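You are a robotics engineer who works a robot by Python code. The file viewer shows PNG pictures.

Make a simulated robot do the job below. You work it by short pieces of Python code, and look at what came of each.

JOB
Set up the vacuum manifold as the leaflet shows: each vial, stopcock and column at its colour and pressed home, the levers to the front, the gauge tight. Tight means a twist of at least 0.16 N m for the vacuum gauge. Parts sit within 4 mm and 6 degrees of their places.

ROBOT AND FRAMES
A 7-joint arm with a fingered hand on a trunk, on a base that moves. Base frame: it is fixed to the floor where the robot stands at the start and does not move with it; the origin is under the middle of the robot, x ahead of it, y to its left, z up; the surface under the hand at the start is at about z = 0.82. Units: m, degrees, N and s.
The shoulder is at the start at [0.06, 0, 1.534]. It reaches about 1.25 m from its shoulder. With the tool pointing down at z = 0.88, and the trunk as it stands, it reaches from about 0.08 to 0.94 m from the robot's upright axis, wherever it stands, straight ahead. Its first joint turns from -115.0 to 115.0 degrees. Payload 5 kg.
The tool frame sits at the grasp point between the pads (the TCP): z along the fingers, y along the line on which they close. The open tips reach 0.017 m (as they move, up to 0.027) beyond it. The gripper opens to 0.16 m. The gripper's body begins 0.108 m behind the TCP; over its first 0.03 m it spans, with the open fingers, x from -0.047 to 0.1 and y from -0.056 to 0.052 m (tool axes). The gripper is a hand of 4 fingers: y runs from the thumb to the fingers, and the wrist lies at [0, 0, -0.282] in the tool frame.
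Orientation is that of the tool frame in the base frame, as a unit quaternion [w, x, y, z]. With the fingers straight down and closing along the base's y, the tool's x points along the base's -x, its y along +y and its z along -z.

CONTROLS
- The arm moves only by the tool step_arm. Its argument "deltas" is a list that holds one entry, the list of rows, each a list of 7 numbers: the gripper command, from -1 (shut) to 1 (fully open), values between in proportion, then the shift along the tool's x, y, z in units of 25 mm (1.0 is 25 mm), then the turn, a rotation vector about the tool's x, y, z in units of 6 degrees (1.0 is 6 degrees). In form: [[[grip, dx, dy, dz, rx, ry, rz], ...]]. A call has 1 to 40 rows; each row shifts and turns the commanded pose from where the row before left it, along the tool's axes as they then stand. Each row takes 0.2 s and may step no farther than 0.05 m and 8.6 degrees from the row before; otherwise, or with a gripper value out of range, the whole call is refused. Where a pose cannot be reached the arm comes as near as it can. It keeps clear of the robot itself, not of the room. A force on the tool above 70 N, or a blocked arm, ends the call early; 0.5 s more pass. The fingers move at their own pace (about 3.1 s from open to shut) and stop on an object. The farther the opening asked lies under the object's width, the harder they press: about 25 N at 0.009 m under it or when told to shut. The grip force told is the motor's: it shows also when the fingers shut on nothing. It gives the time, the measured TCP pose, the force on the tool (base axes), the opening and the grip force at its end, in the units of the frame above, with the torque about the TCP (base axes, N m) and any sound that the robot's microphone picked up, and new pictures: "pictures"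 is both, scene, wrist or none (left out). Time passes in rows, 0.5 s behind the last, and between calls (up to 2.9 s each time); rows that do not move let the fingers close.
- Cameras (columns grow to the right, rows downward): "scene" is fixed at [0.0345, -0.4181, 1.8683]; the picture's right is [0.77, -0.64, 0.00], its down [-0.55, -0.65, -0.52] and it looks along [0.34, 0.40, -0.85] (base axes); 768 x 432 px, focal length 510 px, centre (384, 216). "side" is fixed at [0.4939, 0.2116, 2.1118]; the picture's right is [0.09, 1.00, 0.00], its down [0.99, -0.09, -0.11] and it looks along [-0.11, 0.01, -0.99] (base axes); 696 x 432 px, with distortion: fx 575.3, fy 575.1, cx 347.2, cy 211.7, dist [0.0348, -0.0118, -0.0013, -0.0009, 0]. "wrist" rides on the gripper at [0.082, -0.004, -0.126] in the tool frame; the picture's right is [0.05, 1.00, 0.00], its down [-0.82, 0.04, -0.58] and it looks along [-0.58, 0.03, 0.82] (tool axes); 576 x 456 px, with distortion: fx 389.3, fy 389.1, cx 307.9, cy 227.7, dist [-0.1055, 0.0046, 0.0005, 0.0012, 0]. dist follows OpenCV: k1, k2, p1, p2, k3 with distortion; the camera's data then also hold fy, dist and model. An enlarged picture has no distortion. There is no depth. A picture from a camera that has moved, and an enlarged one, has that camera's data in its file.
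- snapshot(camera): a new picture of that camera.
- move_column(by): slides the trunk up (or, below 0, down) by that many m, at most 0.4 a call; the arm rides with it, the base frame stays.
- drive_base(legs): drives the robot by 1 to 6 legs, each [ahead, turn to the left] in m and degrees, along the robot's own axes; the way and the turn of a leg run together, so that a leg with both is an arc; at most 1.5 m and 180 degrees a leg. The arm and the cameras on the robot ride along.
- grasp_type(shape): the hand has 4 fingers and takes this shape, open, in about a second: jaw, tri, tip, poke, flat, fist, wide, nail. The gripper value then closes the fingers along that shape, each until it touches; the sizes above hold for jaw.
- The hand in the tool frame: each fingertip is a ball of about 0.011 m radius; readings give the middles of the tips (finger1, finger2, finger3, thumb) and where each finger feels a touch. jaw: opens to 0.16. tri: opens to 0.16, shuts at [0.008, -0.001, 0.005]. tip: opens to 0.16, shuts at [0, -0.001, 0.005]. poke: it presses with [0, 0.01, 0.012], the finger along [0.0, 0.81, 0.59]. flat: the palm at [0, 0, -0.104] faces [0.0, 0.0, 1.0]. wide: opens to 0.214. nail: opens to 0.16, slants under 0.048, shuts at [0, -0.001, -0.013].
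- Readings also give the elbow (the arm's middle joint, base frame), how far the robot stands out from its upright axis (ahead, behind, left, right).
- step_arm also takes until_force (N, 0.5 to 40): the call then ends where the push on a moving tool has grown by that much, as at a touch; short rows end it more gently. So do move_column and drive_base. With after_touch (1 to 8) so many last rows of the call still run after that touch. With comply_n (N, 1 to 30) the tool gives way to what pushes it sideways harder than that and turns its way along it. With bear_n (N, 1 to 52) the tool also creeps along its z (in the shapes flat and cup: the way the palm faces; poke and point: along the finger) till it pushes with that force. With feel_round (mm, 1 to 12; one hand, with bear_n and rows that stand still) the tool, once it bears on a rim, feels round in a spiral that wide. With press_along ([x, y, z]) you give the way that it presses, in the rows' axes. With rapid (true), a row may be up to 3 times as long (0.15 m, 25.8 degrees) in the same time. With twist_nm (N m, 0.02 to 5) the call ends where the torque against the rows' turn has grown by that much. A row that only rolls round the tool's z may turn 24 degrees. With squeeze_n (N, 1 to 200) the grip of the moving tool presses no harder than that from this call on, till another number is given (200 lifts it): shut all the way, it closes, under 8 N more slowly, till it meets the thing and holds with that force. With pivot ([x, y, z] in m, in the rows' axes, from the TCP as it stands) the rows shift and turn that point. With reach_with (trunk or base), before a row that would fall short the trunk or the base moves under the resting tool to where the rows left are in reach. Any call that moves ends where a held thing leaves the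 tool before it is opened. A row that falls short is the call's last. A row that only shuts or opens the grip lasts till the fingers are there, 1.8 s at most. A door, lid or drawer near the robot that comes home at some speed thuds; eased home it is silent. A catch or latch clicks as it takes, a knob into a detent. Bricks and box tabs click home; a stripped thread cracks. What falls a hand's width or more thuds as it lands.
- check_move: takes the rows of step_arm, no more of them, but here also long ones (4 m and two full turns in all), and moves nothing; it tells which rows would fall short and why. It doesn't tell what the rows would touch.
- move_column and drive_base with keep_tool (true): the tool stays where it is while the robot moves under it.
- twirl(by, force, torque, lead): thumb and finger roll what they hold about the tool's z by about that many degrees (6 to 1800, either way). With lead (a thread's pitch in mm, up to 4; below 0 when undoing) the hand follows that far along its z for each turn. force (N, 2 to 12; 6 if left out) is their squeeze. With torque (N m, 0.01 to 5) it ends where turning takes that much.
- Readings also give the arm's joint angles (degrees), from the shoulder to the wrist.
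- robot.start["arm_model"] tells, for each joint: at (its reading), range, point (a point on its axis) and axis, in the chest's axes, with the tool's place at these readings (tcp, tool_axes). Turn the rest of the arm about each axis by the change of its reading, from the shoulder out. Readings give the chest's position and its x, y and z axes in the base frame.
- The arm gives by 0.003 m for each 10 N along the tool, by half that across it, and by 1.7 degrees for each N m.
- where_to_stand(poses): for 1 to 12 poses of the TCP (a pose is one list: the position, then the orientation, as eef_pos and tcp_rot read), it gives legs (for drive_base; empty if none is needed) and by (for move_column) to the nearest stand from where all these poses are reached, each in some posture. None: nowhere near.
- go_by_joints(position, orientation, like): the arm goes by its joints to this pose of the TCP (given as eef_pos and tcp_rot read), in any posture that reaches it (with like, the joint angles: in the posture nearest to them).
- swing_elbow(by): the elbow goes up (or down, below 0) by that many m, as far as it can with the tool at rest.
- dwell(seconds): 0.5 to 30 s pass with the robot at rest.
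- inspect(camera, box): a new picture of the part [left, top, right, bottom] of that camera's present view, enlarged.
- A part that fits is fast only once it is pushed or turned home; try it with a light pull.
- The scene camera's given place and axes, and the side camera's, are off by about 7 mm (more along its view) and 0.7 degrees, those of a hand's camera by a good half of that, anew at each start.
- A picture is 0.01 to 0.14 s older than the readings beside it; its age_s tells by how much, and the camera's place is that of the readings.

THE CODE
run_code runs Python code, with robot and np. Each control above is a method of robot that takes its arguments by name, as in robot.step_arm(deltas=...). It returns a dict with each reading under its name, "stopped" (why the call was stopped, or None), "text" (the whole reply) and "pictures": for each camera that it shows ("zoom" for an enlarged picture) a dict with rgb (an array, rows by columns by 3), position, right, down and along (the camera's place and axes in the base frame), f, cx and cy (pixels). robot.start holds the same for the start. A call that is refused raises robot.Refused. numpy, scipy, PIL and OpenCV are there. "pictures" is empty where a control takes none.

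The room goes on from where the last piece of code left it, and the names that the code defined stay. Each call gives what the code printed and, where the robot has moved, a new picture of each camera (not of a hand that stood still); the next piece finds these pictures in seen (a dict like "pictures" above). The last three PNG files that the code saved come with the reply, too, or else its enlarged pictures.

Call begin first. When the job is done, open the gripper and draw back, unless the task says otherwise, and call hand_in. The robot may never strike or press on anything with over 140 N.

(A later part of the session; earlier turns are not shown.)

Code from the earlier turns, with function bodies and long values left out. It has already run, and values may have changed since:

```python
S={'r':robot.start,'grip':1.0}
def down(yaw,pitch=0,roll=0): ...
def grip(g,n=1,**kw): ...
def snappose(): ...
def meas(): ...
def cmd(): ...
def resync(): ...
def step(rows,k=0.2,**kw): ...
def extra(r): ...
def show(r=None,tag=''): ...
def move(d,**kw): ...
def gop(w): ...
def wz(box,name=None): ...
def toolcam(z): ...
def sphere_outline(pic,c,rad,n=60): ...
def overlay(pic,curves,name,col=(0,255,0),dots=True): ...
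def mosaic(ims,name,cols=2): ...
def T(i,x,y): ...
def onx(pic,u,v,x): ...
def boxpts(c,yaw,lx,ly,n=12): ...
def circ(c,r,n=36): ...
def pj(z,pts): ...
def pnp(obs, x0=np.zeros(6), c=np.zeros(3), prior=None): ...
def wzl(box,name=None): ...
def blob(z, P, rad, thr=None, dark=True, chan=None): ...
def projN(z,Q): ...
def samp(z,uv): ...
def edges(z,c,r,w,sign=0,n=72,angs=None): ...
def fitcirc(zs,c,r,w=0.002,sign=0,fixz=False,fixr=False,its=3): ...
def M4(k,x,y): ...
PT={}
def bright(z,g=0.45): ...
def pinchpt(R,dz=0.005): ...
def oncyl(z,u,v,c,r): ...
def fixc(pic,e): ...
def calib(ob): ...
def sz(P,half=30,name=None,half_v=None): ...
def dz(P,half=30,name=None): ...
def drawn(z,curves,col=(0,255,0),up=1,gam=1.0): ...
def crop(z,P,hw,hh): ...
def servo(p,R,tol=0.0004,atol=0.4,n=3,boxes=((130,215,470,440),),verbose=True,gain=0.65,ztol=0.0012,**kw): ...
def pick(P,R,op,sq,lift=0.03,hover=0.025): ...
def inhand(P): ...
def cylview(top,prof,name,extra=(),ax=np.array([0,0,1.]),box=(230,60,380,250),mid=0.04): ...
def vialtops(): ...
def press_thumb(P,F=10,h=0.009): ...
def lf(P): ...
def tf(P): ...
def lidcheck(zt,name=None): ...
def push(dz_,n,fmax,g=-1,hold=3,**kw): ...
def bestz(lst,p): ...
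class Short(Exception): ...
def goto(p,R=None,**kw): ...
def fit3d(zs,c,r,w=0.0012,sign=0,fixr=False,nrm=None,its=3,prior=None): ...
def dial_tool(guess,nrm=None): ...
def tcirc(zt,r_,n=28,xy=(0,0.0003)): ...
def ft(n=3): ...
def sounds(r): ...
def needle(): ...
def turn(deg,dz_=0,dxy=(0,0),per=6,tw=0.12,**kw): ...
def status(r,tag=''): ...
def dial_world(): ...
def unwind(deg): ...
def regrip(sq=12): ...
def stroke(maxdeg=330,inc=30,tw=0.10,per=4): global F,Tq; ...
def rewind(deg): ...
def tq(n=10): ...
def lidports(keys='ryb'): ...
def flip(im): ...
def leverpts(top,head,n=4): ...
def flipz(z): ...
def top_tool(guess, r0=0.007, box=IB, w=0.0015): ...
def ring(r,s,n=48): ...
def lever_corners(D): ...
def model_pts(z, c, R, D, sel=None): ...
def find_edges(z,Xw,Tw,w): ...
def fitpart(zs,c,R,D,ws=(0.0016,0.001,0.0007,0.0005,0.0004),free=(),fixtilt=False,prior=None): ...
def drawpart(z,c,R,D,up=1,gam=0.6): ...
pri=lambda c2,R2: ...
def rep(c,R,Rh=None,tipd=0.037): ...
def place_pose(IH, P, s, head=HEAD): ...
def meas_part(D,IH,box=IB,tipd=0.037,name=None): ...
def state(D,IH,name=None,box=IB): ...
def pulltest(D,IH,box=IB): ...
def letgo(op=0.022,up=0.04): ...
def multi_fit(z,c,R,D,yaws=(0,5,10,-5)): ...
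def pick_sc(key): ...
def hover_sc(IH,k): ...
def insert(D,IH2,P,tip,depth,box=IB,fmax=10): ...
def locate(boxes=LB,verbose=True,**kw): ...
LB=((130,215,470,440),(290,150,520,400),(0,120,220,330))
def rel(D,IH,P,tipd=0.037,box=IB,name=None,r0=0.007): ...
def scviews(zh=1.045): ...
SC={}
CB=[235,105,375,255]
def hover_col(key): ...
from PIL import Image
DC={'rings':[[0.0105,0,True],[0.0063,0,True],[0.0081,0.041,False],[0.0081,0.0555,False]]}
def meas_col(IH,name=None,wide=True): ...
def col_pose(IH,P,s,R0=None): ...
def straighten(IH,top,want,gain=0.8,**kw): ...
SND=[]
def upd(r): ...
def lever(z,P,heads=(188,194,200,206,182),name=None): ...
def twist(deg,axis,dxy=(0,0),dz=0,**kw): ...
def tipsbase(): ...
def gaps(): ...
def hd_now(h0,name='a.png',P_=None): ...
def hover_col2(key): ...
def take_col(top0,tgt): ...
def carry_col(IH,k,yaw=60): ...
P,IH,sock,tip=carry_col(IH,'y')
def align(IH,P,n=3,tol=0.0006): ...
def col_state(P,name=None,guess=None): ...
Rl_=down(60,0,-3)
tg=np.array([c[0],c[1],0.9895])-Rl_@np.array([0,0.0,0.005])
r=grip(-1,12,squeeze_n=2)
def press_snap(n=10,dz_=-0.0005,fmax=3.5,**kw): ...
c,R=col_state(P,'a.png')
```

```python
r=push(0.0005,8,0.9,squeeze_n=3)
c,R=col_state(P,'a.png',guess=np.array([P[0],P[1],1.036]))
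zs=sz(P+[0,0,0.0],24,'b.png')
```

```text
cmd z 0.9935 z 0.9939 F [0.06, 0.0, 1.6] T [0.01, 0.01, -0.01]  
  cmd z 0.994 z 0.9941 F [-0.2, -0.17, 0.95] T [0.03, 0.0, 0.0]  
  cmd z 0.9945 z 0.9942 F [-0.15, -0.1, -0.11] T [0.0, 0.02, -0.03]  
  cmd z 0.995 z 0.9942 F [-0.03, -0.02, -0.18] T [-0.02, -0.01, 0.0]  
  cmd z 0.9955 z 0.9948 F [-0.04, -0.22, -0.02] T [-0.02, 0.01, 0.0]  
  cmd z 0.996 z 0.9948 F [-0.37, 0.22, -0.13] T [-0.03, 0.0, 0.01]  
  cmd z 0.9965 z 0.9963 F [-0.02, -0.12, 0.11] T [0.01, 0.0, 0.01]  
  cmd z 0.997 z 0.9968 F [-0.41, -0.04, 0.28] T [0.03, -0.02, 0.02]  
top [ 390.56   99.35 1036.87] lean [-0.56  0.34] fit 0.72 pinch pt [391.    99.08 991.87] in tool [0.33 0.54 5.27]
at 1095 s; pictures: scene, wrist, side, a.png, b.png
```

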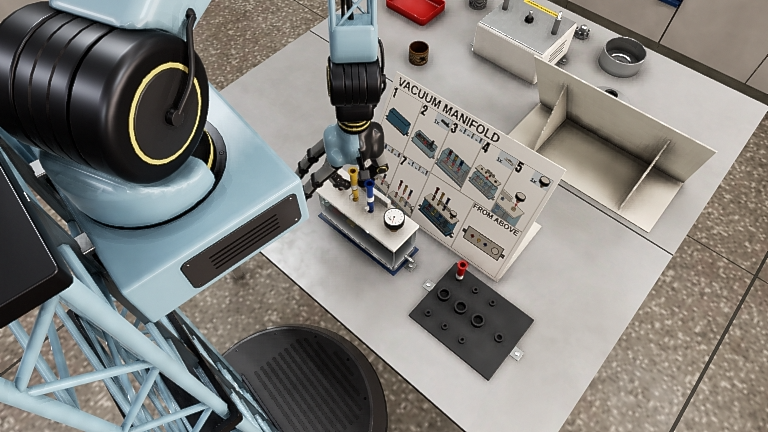

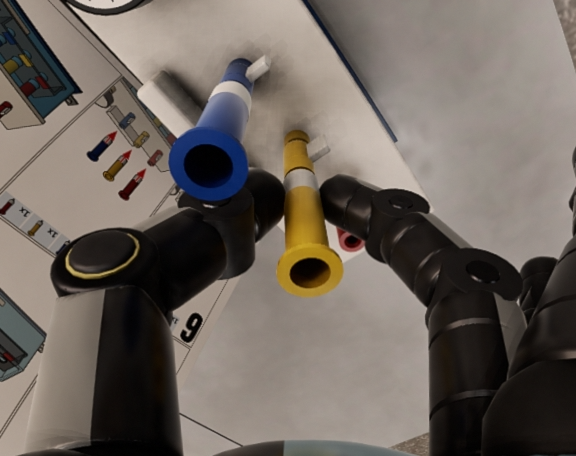

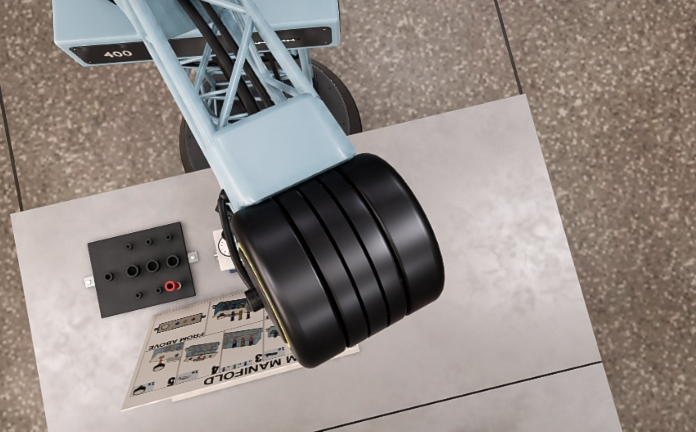

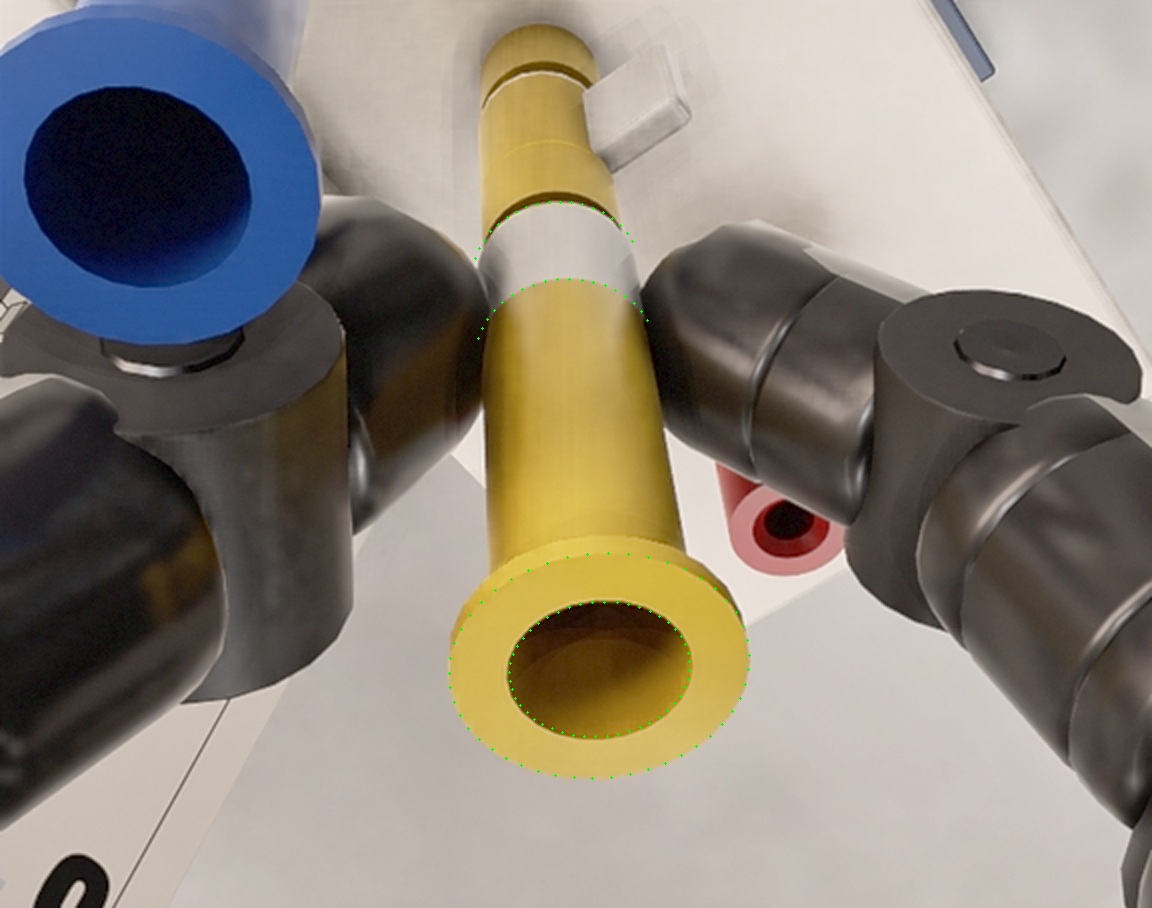

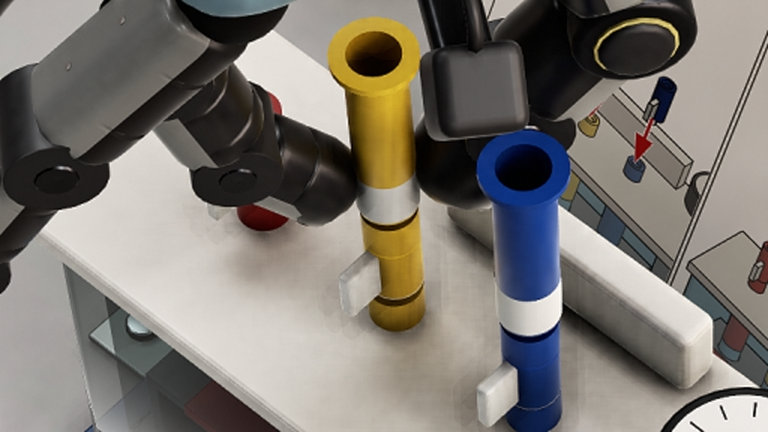

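```python
r=push(-0.0007,6,0.7,hold=2)
r=grip(gop(0.024),3); show(r)
c,R=col_state(P)
Rs=down(66,0,-2)
tg=np.array([c[0],c[1],0.9707])-Rs@np.array([0,0.0003,0.005])
r=goto(tg+[0,0,0.016],Rs,astep=2,step_=0.002,until_force=1.5,settle=1)
r=goto(tg+[0,0,0.006],Rs,step_=0.002,until_force=1.5,settle=2)
zs=sz(P+[0,0,0.03],36,'b.png')
z=wz([100,100,400,400],'a.png')
```

```text
cmd z 0.9963 z 0.9956 F [-0.02, -0.24, 0.02] T [-0.02, -0.01, 0.01]  
  cmd z 0.9956 z 0.9956 F [-0.43, -0.19, 0.27] T [0.01, -0.02, -0.02]  
  cmd z 0.9949 z 0.9949 F [0.15, -0.09, -0.37] T [0.02, -0.01, -0.05]  
  cmd z 0.9942 z 0.9946 F [0.58, -0.36, -0.4] T [-0.02, -0.01, 0.01]  
  cmd z 0.9935 z 0.9946 F [0.05, -0.35, 0.56] T [-0.02, -0.02, -0.01]  
  cmd z 0.9928 z 0.9943 F [0.48, -0.38, 2.53] T [0.01, -0.02, -0.03]  
 t 1101.4 p [0.3911, 0.1004, 0.9919] ypr [59.9 -0.3  2.9] err [-0.1  0.6 -0.9] F [0.0, 0.13, 0.64] T [-0.03, -0.01, 0.02] op 0.0225 ff 0.0 stop None 
top [ 391.24   99.26 1034.66] lean [0.05 0.31] fit 0.71 pinch pt [391.21  99.02 989.66] in tool [0.66 0.23 3.17]
 t 1102.6 p [0.3917, 0.0995, 0.9904] ypr [65.9 -0.   2.2] err [ 0.   0.4 -1.3] F [-0.1, -0.1, -0.7] T [0.05, -0.03, 0.03] op 0.0225 ff 0.0 stop None 
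 t 1104.2 p [0.3918, 0.0991, 0.9826] ypr [65.9 -0.   2.2] err [0.1 0.  0.9] F [-0.3, 0.22, -0.04] T [0.0, -0.02, -0.01] op 0.0225 ff 0.0 stop None
at 1104 s; pictures: scene, wrist, side, b.png, a.png
```

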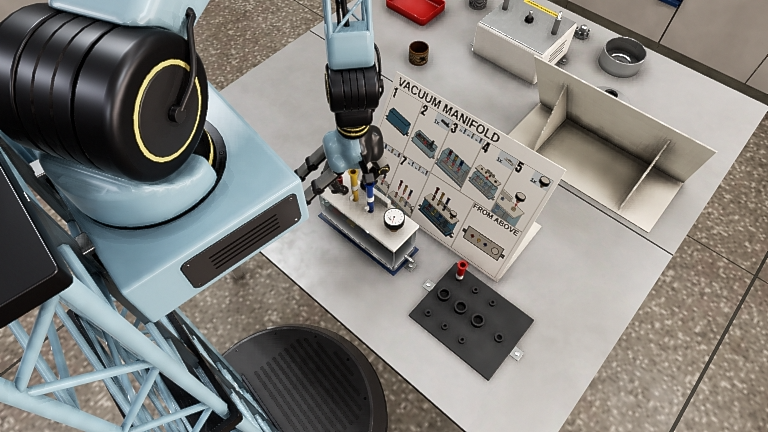

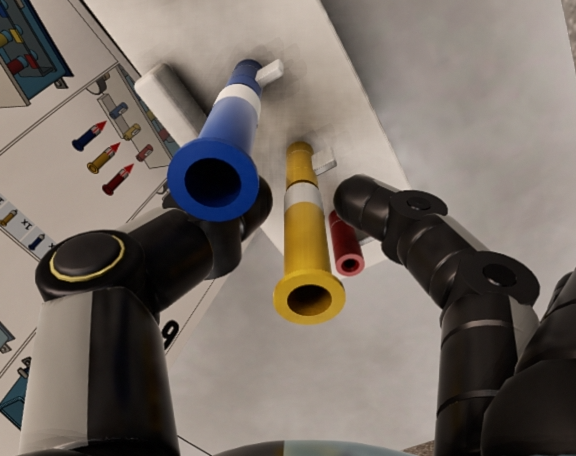

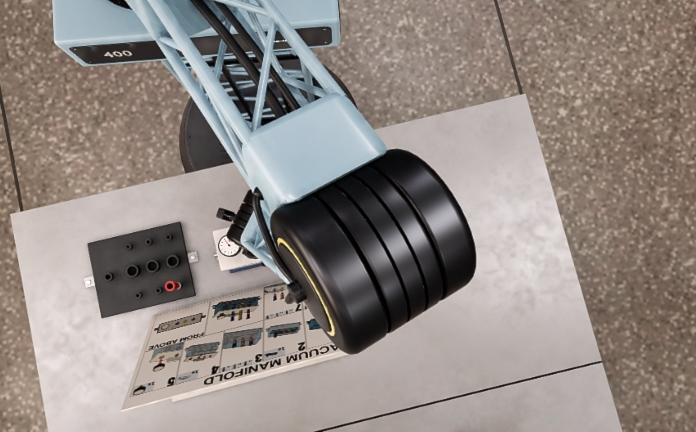

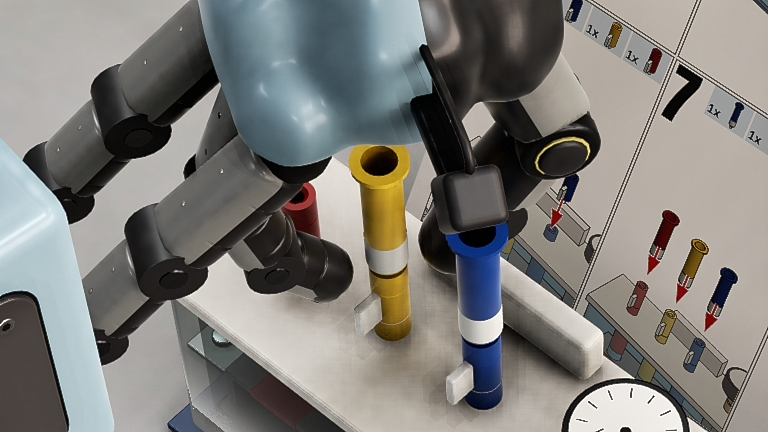

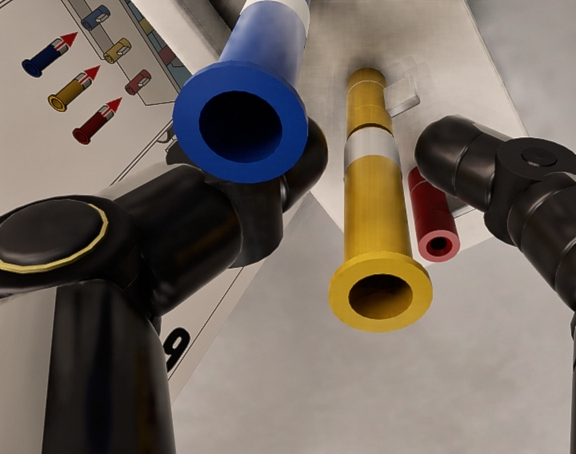

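```python
r=goto(tg,Rs,g=gop(0.020),step_=0.0015,until_force=1.5,settle=3)
Py=np.array([c[0],c[1],0.9753])
b=hd_now(188,P_=Py,name='b.png')
r=grip(-1,10,squeeze_n=5); show(r)
r=move([0,0,0.0012],step_=0.0005,settle=3)
b=hd_now(195,P_=Py+[0,0,0.0007]); hd=b[3]; gaps()
```

```text
t 1106.0 p [0.3902, 0.0994, 0.9755] ypr [65.9 -0.   2.2] err [-1.5  0.3 -0.2] F [-0.2, 0.08, -0.14] T [-0.04, 0.01, -0.01] op 0.0195 ff 0.0 stop None 
  start 188 -> 188.4 [392.   100.53 975.35] 0.66
  start 192 -> 195.7 [392.08 100.56 975.32] 0.89
  start 184 -> 188.4 [391.99 100.53 975.35] 0.61
in tool [-2.    0.26  5.66]
 t 1108.8 p [0.3902, 0.0997, 0.9757] ypr [65.9 -0.   2.2] err [-1.2  0.6  0.1] F [-0.15, 0.09, 0.34] T [-0.01, 0.01, 0.02] op 0.0064 ff 3.2 stop None touch: [-, [-0.0002, 0.0077, 0.0077], -, [0.001, -0.0062, 0.0049]]
 t 1110.1 p [0.3925, 0.0983, 0.9776] ypr [65.9 -0.   2.2] err [ 1.1 -0.8  0.8] F [-0.55, 0.37, -0.31] T [0.01, 0.02, 0.0] op 0.0064 ff 2.9 stop None touch: [-, [0.0, 0.0086, 0.0091], -, [0.0004, -0.0061, 0.0051]]
  start 195 -> 189.7 [392.74  98.63 976.01] 1.13
  start 199 -> 189.6 [392.74  98.63 976.01] 1.14
  start 191 -> 189.9 [392.73  98.67 976.01] 1.03
in tool [-0.12 -0.19  6.03]
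f1 [274.6 118.3 986.8] {'r': 94.8, 'y': 100.1}
f2 [378.3 105.  970.4] {'r': 21.1, 'y': -3.9}
f3 [303.2 171.3 985. ] {'r': 67.9, 'y': 95.7}
th [407.6  92.4 972. ] {'r': 38.2, 'y': -0.1}
at 1110 s; pictures: scene, wrist, side, b.png, a.png
```

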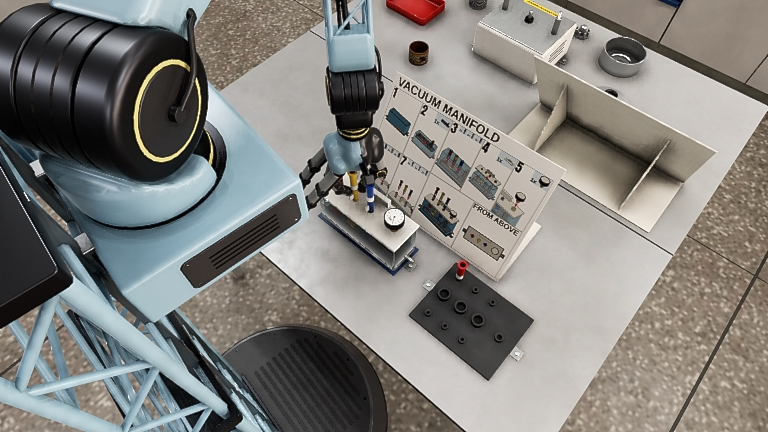

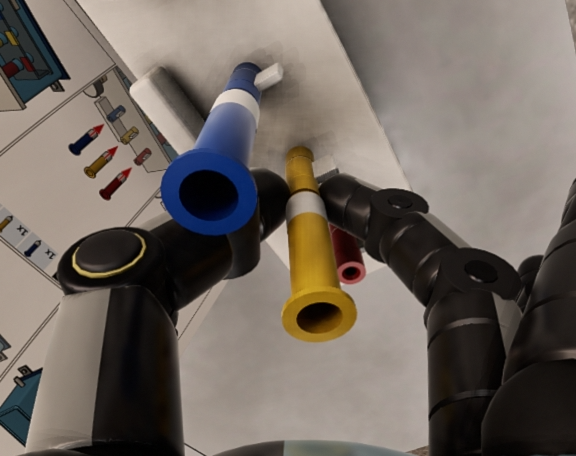

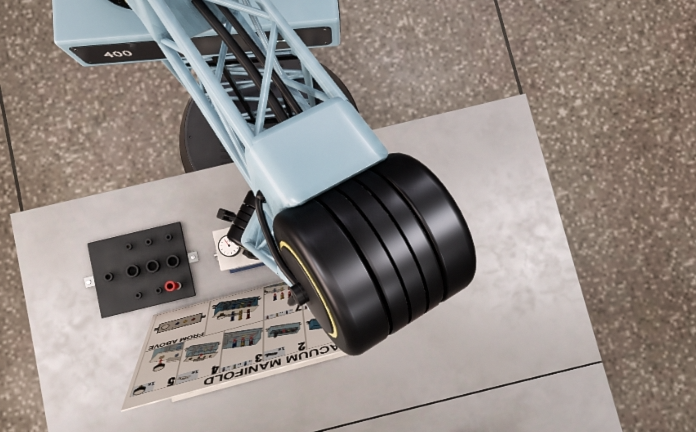

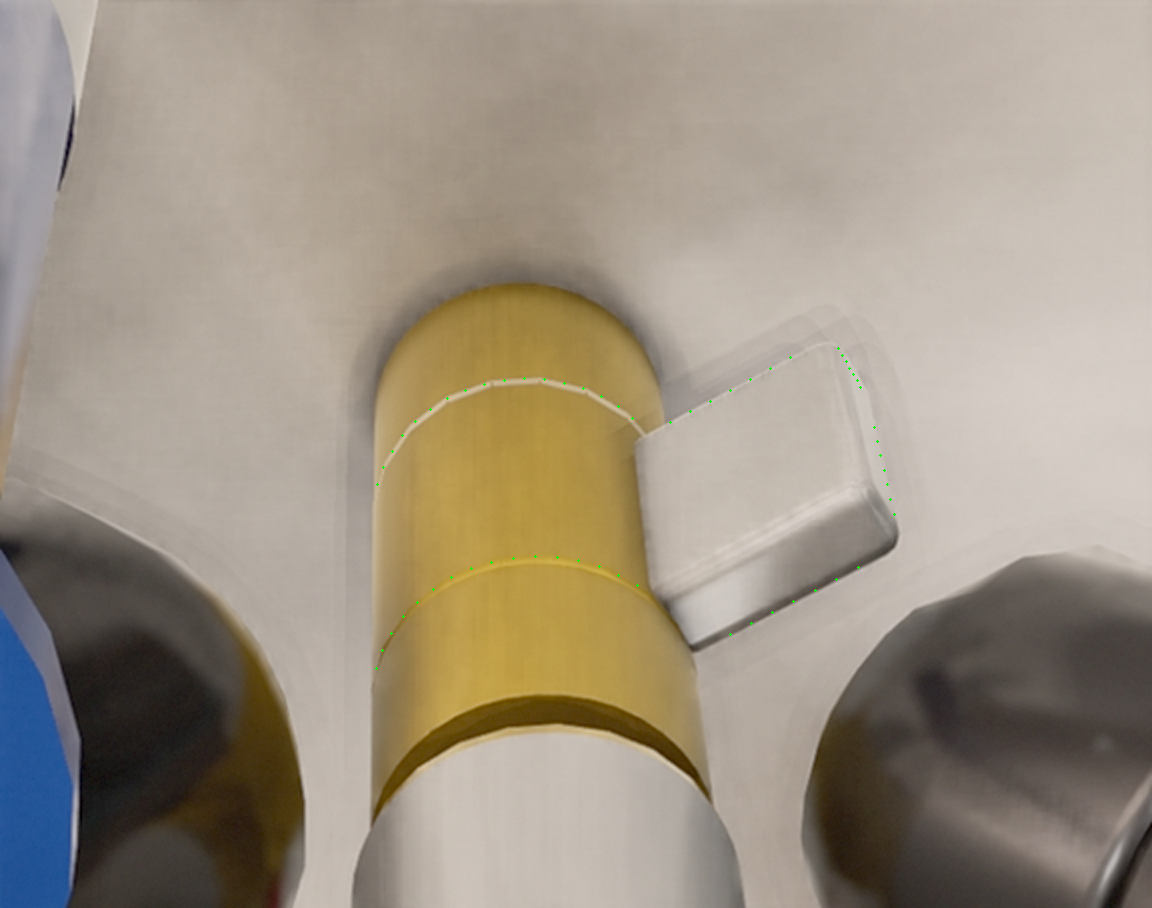

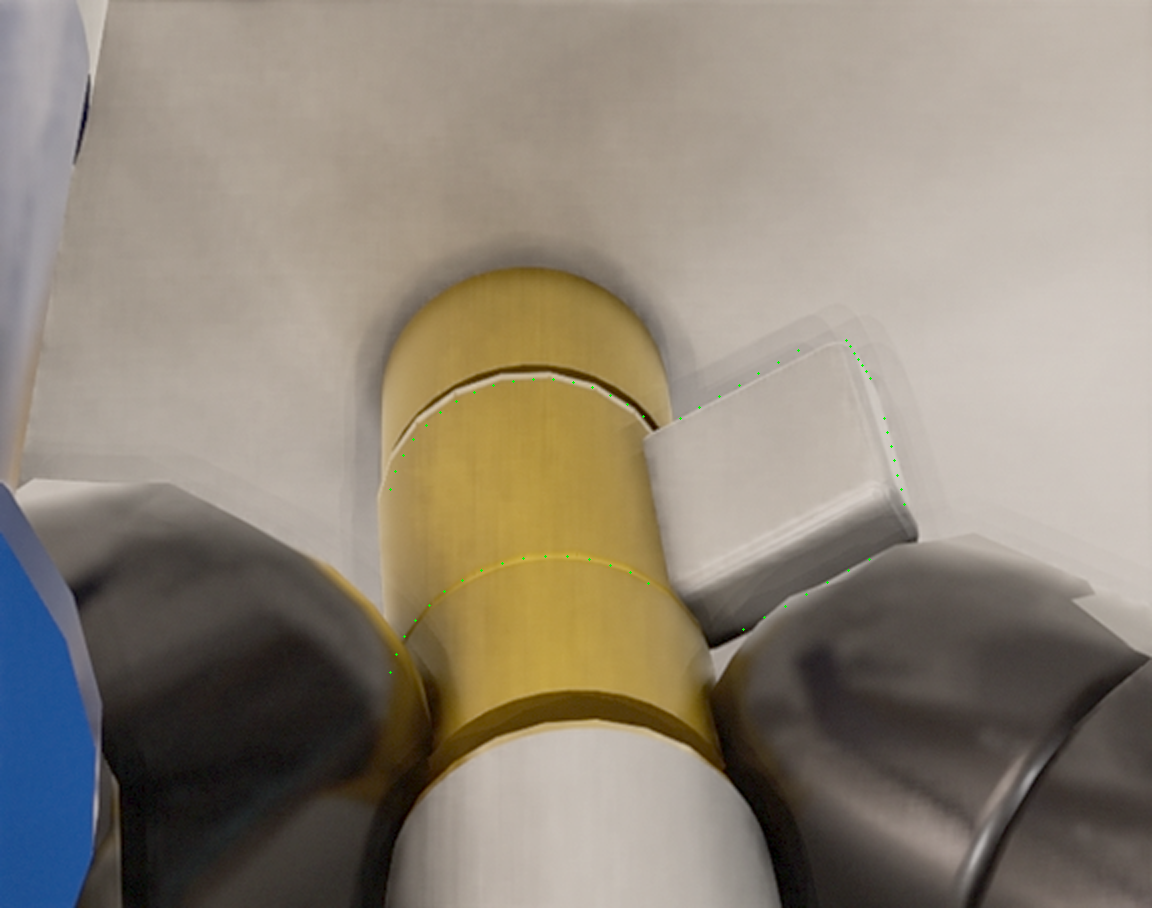

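```python
print(press_snap(n=10,fmax=4))
r=push(-0.0005,2,3.5)
b=hd_now(188,P_=Py); hd=b[3]
```

```text
cmd z 0.9765 z 0.9776 F [-0.18, 0.1, 0.09] T [0.01, 0.04, -0.03]  
  cmd z 0.976 z 0.9747 F [0.03, 0.19, 0.02] T [0.02, -0.02, 0.03]  
  cmd z 0.9755 z 0.9747 F [-0.54, 0.44, 0.5] T [0.05, 0.02, -0.02]  
  cmd z 0.975 z 0.9747 F [-0.48, 0.3, -0.07] T [0.03, 0.03, 0.0]  
   >>> 1115.0 heard: snap
  cmd z 0.9745 z 0.9751 F [0.39, 0.63, 1.76] T [-0.02, 0.03, -0.05]  heard: snap
[(1115.0, 'heard: snap')]
  cmd z 0.974 z 0.9751 F [0.91, 1.68, 3.74] T [0.08, 0.06, -0.05]  
  start 188 -> 189.8 [391.83  98.76 975.31] 1.17
  start 192 -> 190.6 [391.83  98.75 975.32] 1.02
  start 184 -> 186.9 [391.78  98.75 975.34] 0.6
in tool [-0.34  0.06  4.96]
at 1116 s; pictures: scene, wrist, side, a.png
```

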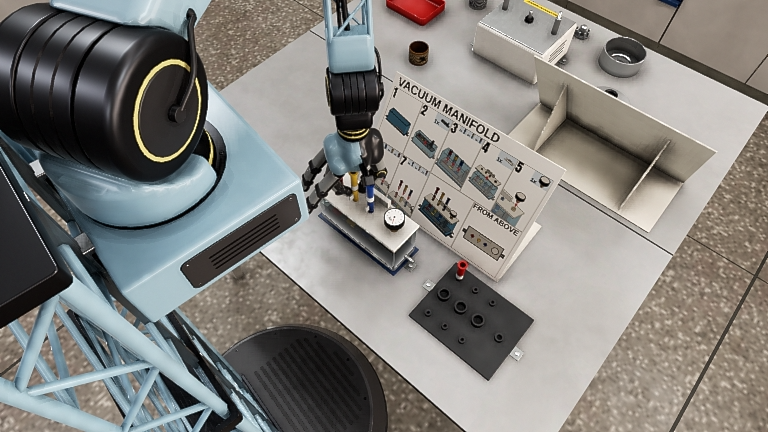

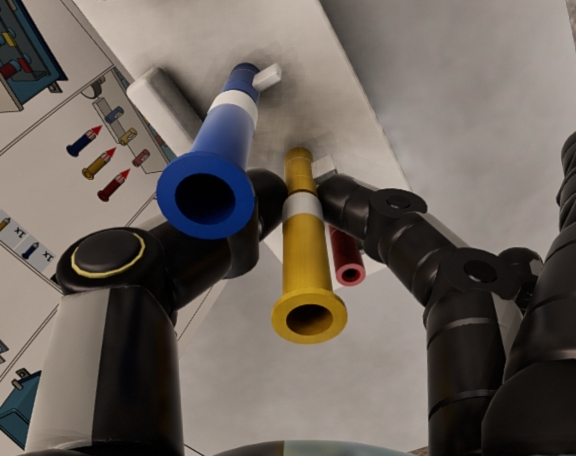

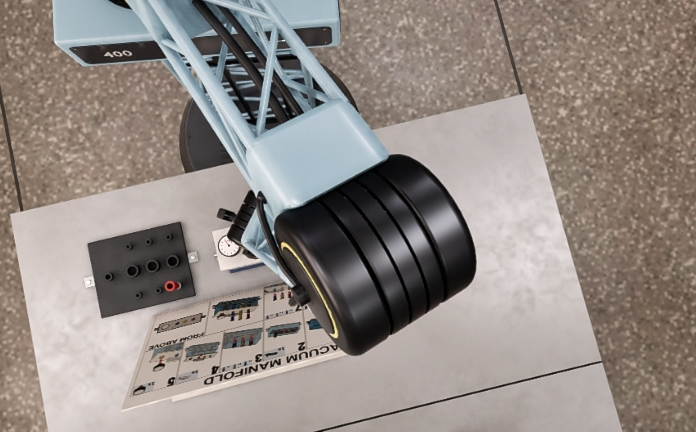

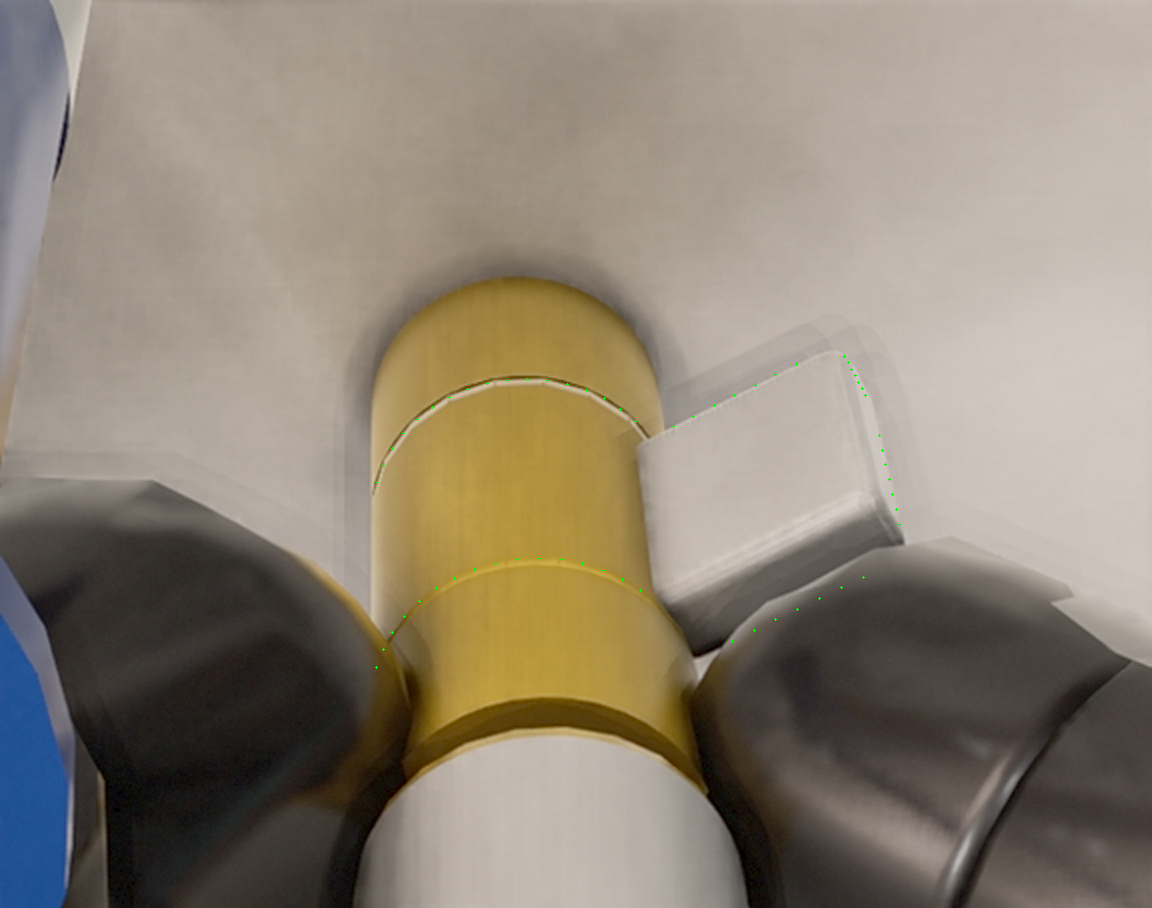

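```python
r=grip(gop(0.022),3); show(r)
r=move([0,0,0.008],step_=0.002,until_force=2,settle=1)
b=hd_now(187,P_=Py)
r=grip(gop(0.033),2)
r=move([0,0,0.085],step_=0.005,until_force=2,settle=2)
print(SND)
zs=sz(SC['y']+[0,0,0.01],36,'c.png')
```

```text
t 1118.6 p [0.3917, 0.099, 0.975] ypr [66.1  0.   2.1] err [0.1 0.  1. ] F [0.36, 0.04, 0.55] T [0.01, 0.0, 0.03] op 0.0237 ff 0.0 stop None 
 t 1119.8 p [0.3911, 0.0986, 0.9819] ypr [65.9  0.   2.1] err [-0.5 -0.4 -0.1] F [-0.1, -0.1, 0.3] T [0.02, 0.01, -0.01] op 0.0237 ff 0.0 stop None 
  start 187 -> 186.6 [391.78  98.73 975.35] 0.42
  start 191 -> 186.6 [391.79  98.73 975.34] 0.42
  start 183 -> 186.6 [391.79  98.73 975.34] 0.42
in tool [ 0.53 -0.01 11.99]
 t 1124.6 p [0.3903, 0.0982, 1.0661] ypr [65.9  0.   2.1] err [-1.2 -0.7 -0.9] F [-0.18, 0.32, 0.03] T [0.01, 0.02, -0.04] op 0.0332 ff 0.1 stop None 
[(976.6, 'heard: snap'), (991.7, 'heard: pop'), (1023.5, 'heard: snap'), (1088.1, 'heard: snap, pop'), (1115.0, 'heard: snap')]
at 1125 s; pictures: scene, wrist, side, a.png, c.png
```

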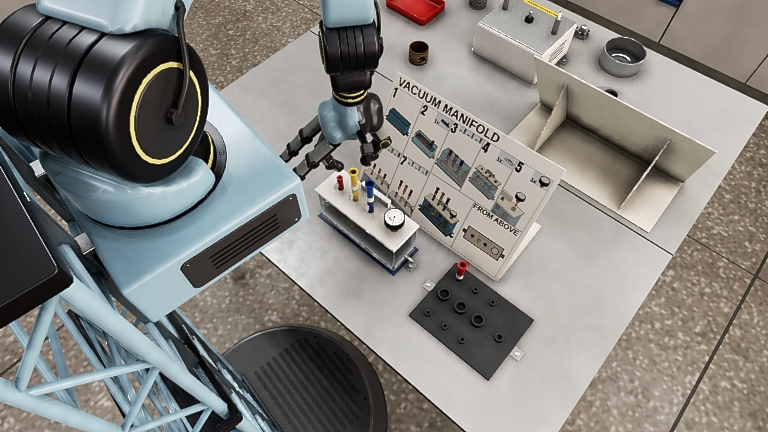

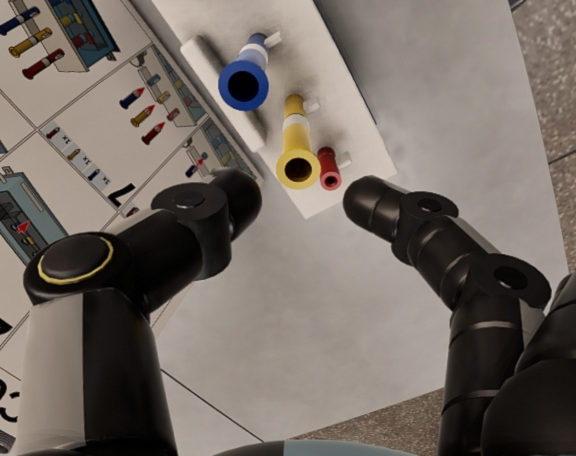

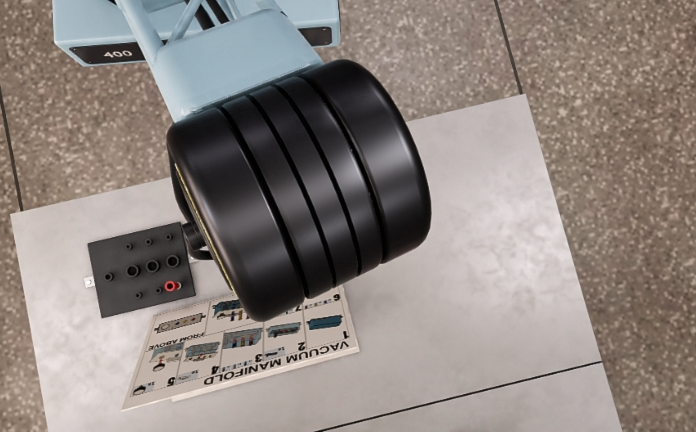

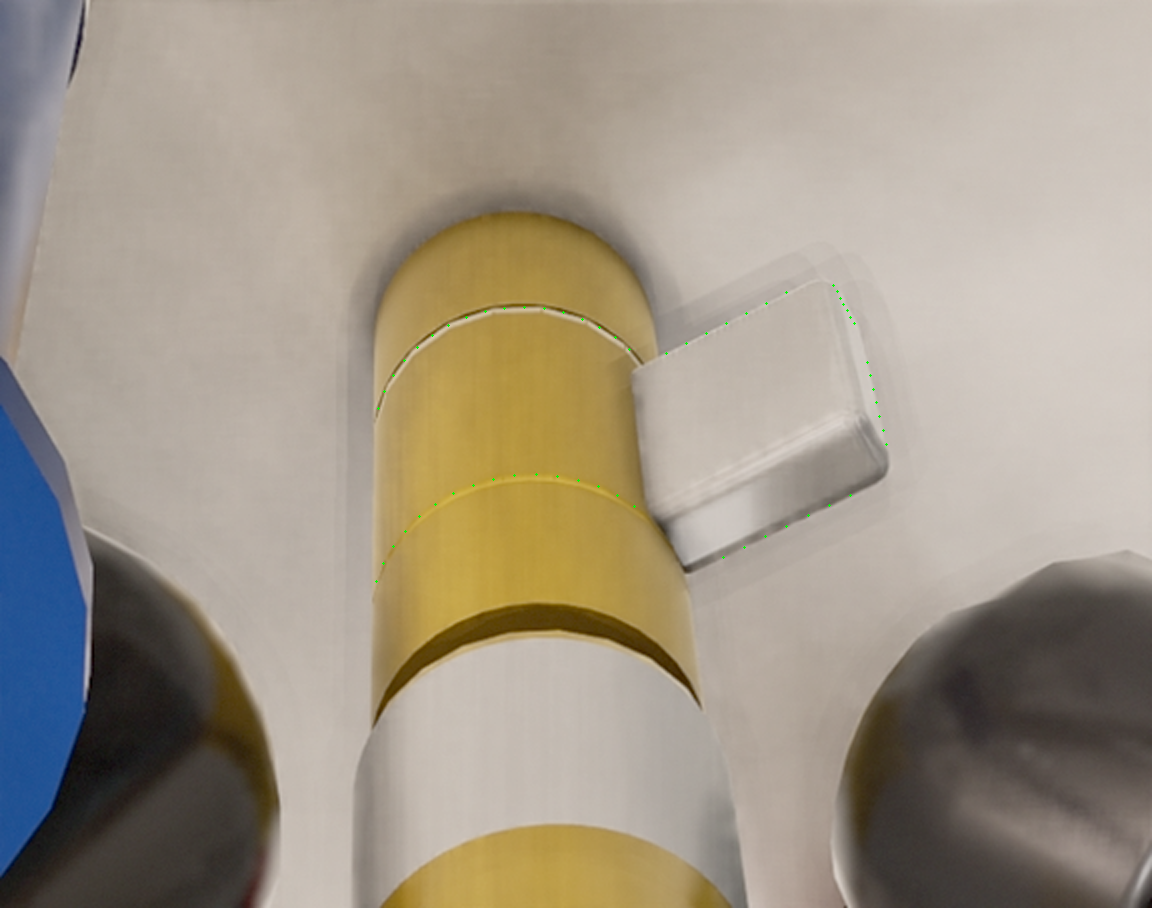

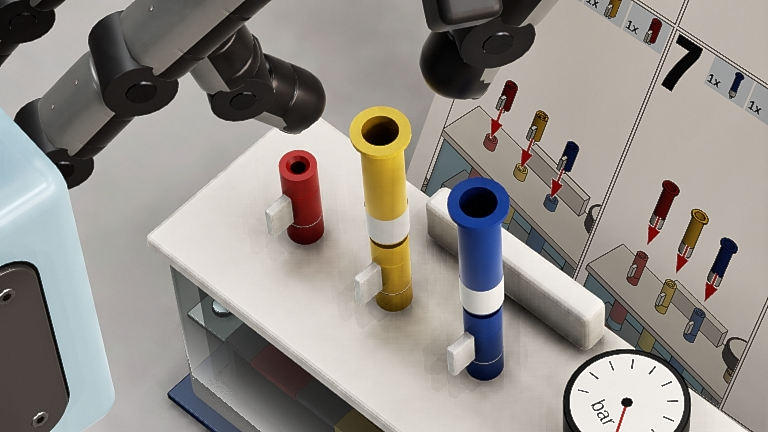

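```python
Rk_=down(66,0,-3)
def hover_col2(key):
    top0=PT[key].copy(); tgt=top0-[0,0,0.014]-Rk_@np.array([0,0.0003,0.005])
    goto([S['cp'][0],S['cp'][1],max(S['cp'][2],1.10)],quiet=True)
    goto([0.42,-0.13,1.10],Rk_,g=gop(0.034),quiet=True)
    goto([tgt[0]-0.01,tgt[1]-0.01,1.03],Rk_,quiet=True)
    goto(tgt+[0,0,0.06],Rk_,quiet=True,step_=0.015)
    goto(tgt+[0,0,0.032],Rk_,g=gop(0.031),step_=0.01,settle=3,quiet=True,until_force=3)
    servo(tgt+[0,0,0.032],Rk_,boxes=LB,n=1)
    locate(boxes=LB); z=toolcam(wz(CB)); Rt=S['vR'].T
    c,R,_,m=fitpart([z],Rt@(top0-S['vp']),Rt,DC,fixtilt=True); print('col in tool',np.round(c*1000,2),round(m,2),S['vp']+S['vR']@c)
    Image.fromarray(drawpart(z,c,R,DC,up=2)).save('a.png')
    return top0,tgt
top0,tgt=hover_col2('cr'); gaps()
```

```text
servo [-1.1   0.13 -1.2 ] [0.19 0.05 0.01]
  servo [0.12 0.33 0.08] [ 0.16  0.06 -0.06]
locate n 84 inl 60 med 0.62 drot [ 0.02 -0.01 -0.05] tcp [ 0.476  -0.1579  0.9192] vs cmd [-0.1 -0.   0. ]
col in tool [-1.09 -0.52 24.15] 0.93 [ 0.4758 -0.1567  0.895 ]
f1 [ 351.3 -134.4  940.6] {'r': 262.1, 'y': 219.0}
f2 [ 452.1 -147.3  914.7] {'r': 280.7, 'y': 236.0}
f3 [374.5 -79.8 940.4] {'r': 205.7, 'y': 161.8}
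th [ 501.3 -168.5  913.6] {'r': 315.3, 'y': 271.5}
at 1134 s; pictures: scene, wrist, side, a.png
```

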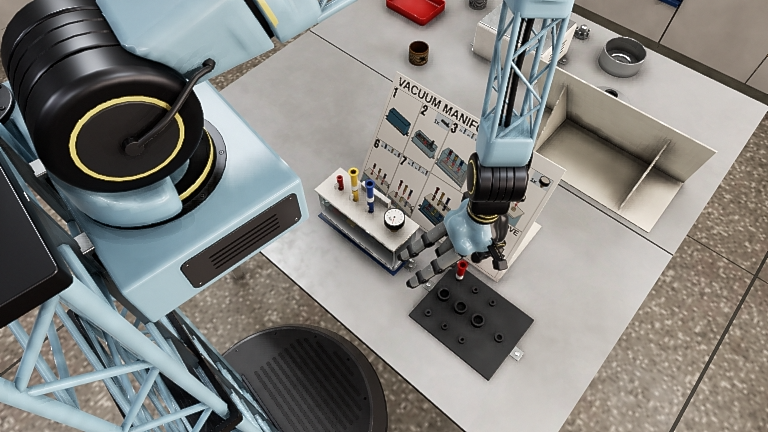

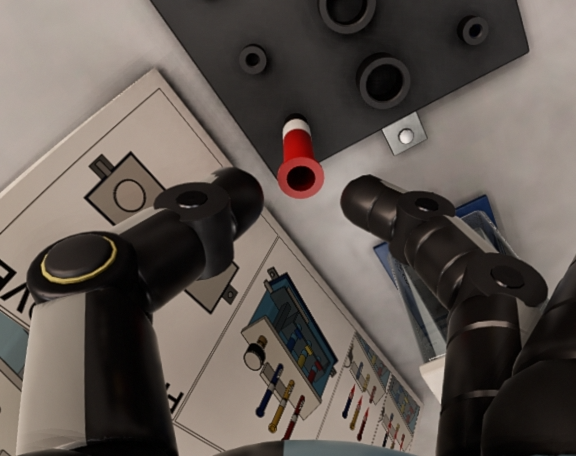

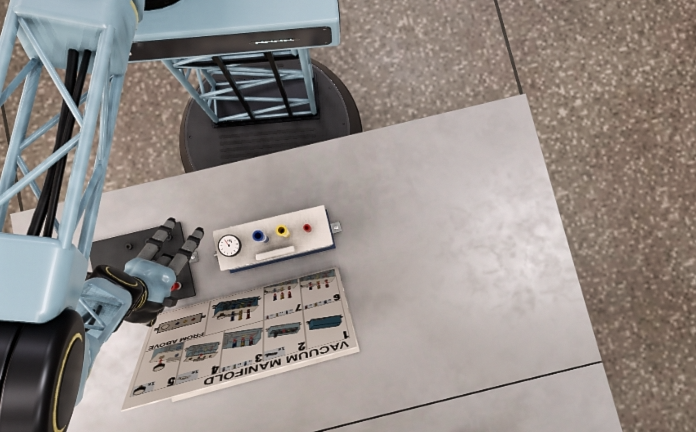

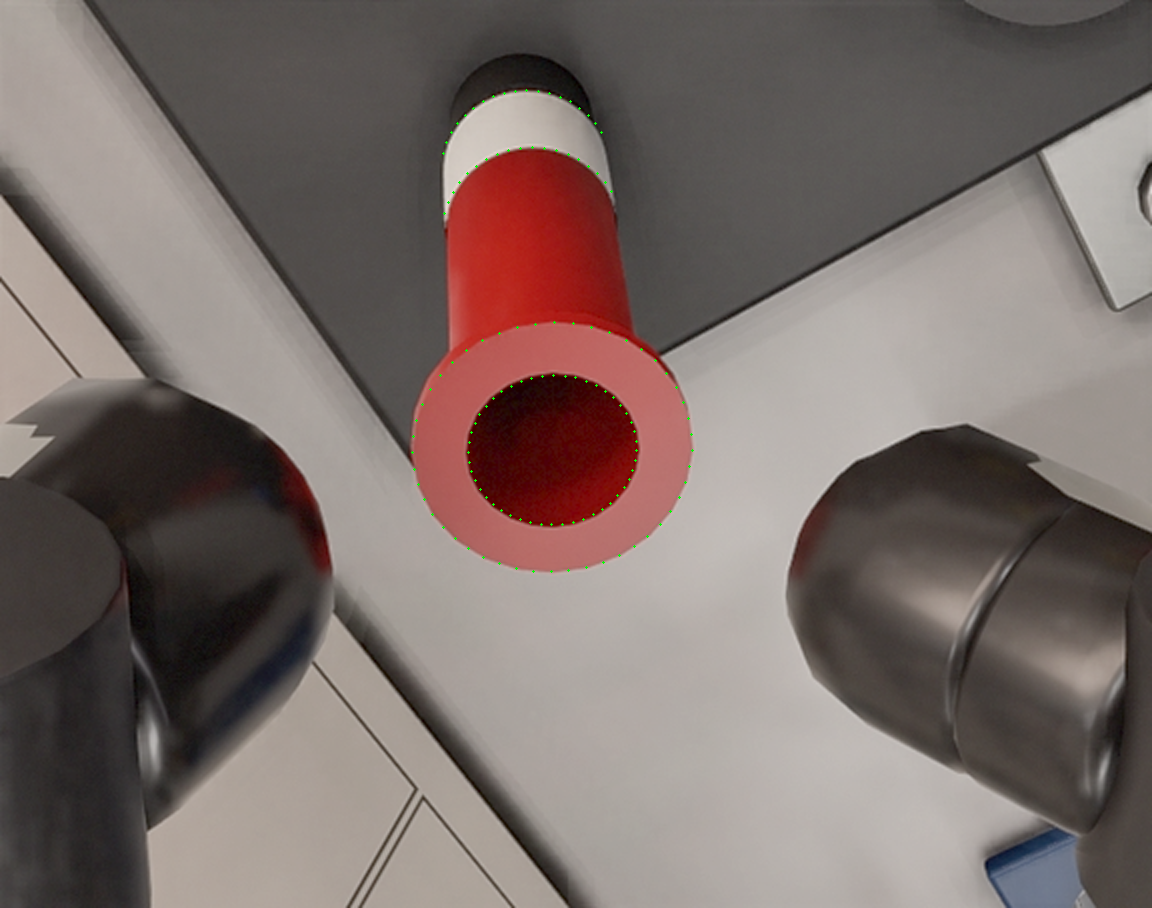

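```python
IH=take_col(top0,tgt+[0.0001,0.0005,0])
```

```text
t 1136.2 p [0.4773, -0.1565, 0.888] ypr [66.1  0.2  3.1] err [1.  0.6 0.8] F [-0.15, 0.4, -0.15] T [0.01, -0.01, -0.03] op 0.0279 ff 0.1 stop None 
locate n 50 inl 31 med 0.72 drot [ 0.08 -0.01 -0.  ] tcp [ 0.477  -0.1566  0.8873] vs cmd [ 0.5  0.4 -0.1]
col in tool [ 0.74  1.48 -8.39] 0.75
 t 1138.8 p [0.4772, -0.1565, 0.8881] ypr [66.1  0.2  3.1] err [0.7 0.5 0.7] F [-0.06, -0.05, -0.03] T [0.03, 0.03, -0.04] op 0.0121 ff 14.9 stop None touch: [-, [0.0015, 0.0071, 0.005], -, [0.0012, -0.0074, 0.0037]]
top(tool) [  1.14   1.09 -10.2 ] tip(tool) [ 0.55 -2.44 57.71] lean deg(base) [-0.15 -0.45] heading 360.0
0.719044462965406
 t 1141.0 p [0.4761, -0.1565, 0.9031] ypr [66.1  0.2  3. ] err [-0.4  0.5 -0.3] F [-0.03, -0.04, 0.19] T [-0.01, 0.0, -0.02] op 0.0121 ff 13.7 stop None touch: [-, [0.0014, 0.0067, 0.0048], -, [0.0016, -0.0071, 0.0033]]
 t 1142.7 p [0.4778, -0.1561, 0.9436] ypr [66.1  0.2  3.1] err [1.4 0.8 0.3] F [-0.05, 0.12, 0.05] T [0.05, -0.01, 0.02] op 0.0121 ff 14.4 stop None touch: [-, [0.0009, 0.0069, 0.0048], -, [0.0013, -0.0067, 0.0032]]
top(tool) [  1.2    1.09 -10.28] tip(tool) [ 0.53 -2.57 57.61] lean deg(base) [-0.23 -0.42] heading 0.0
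0.6250879038483431
at 1143 s; pictures: scene, wrist, side, a.png
```

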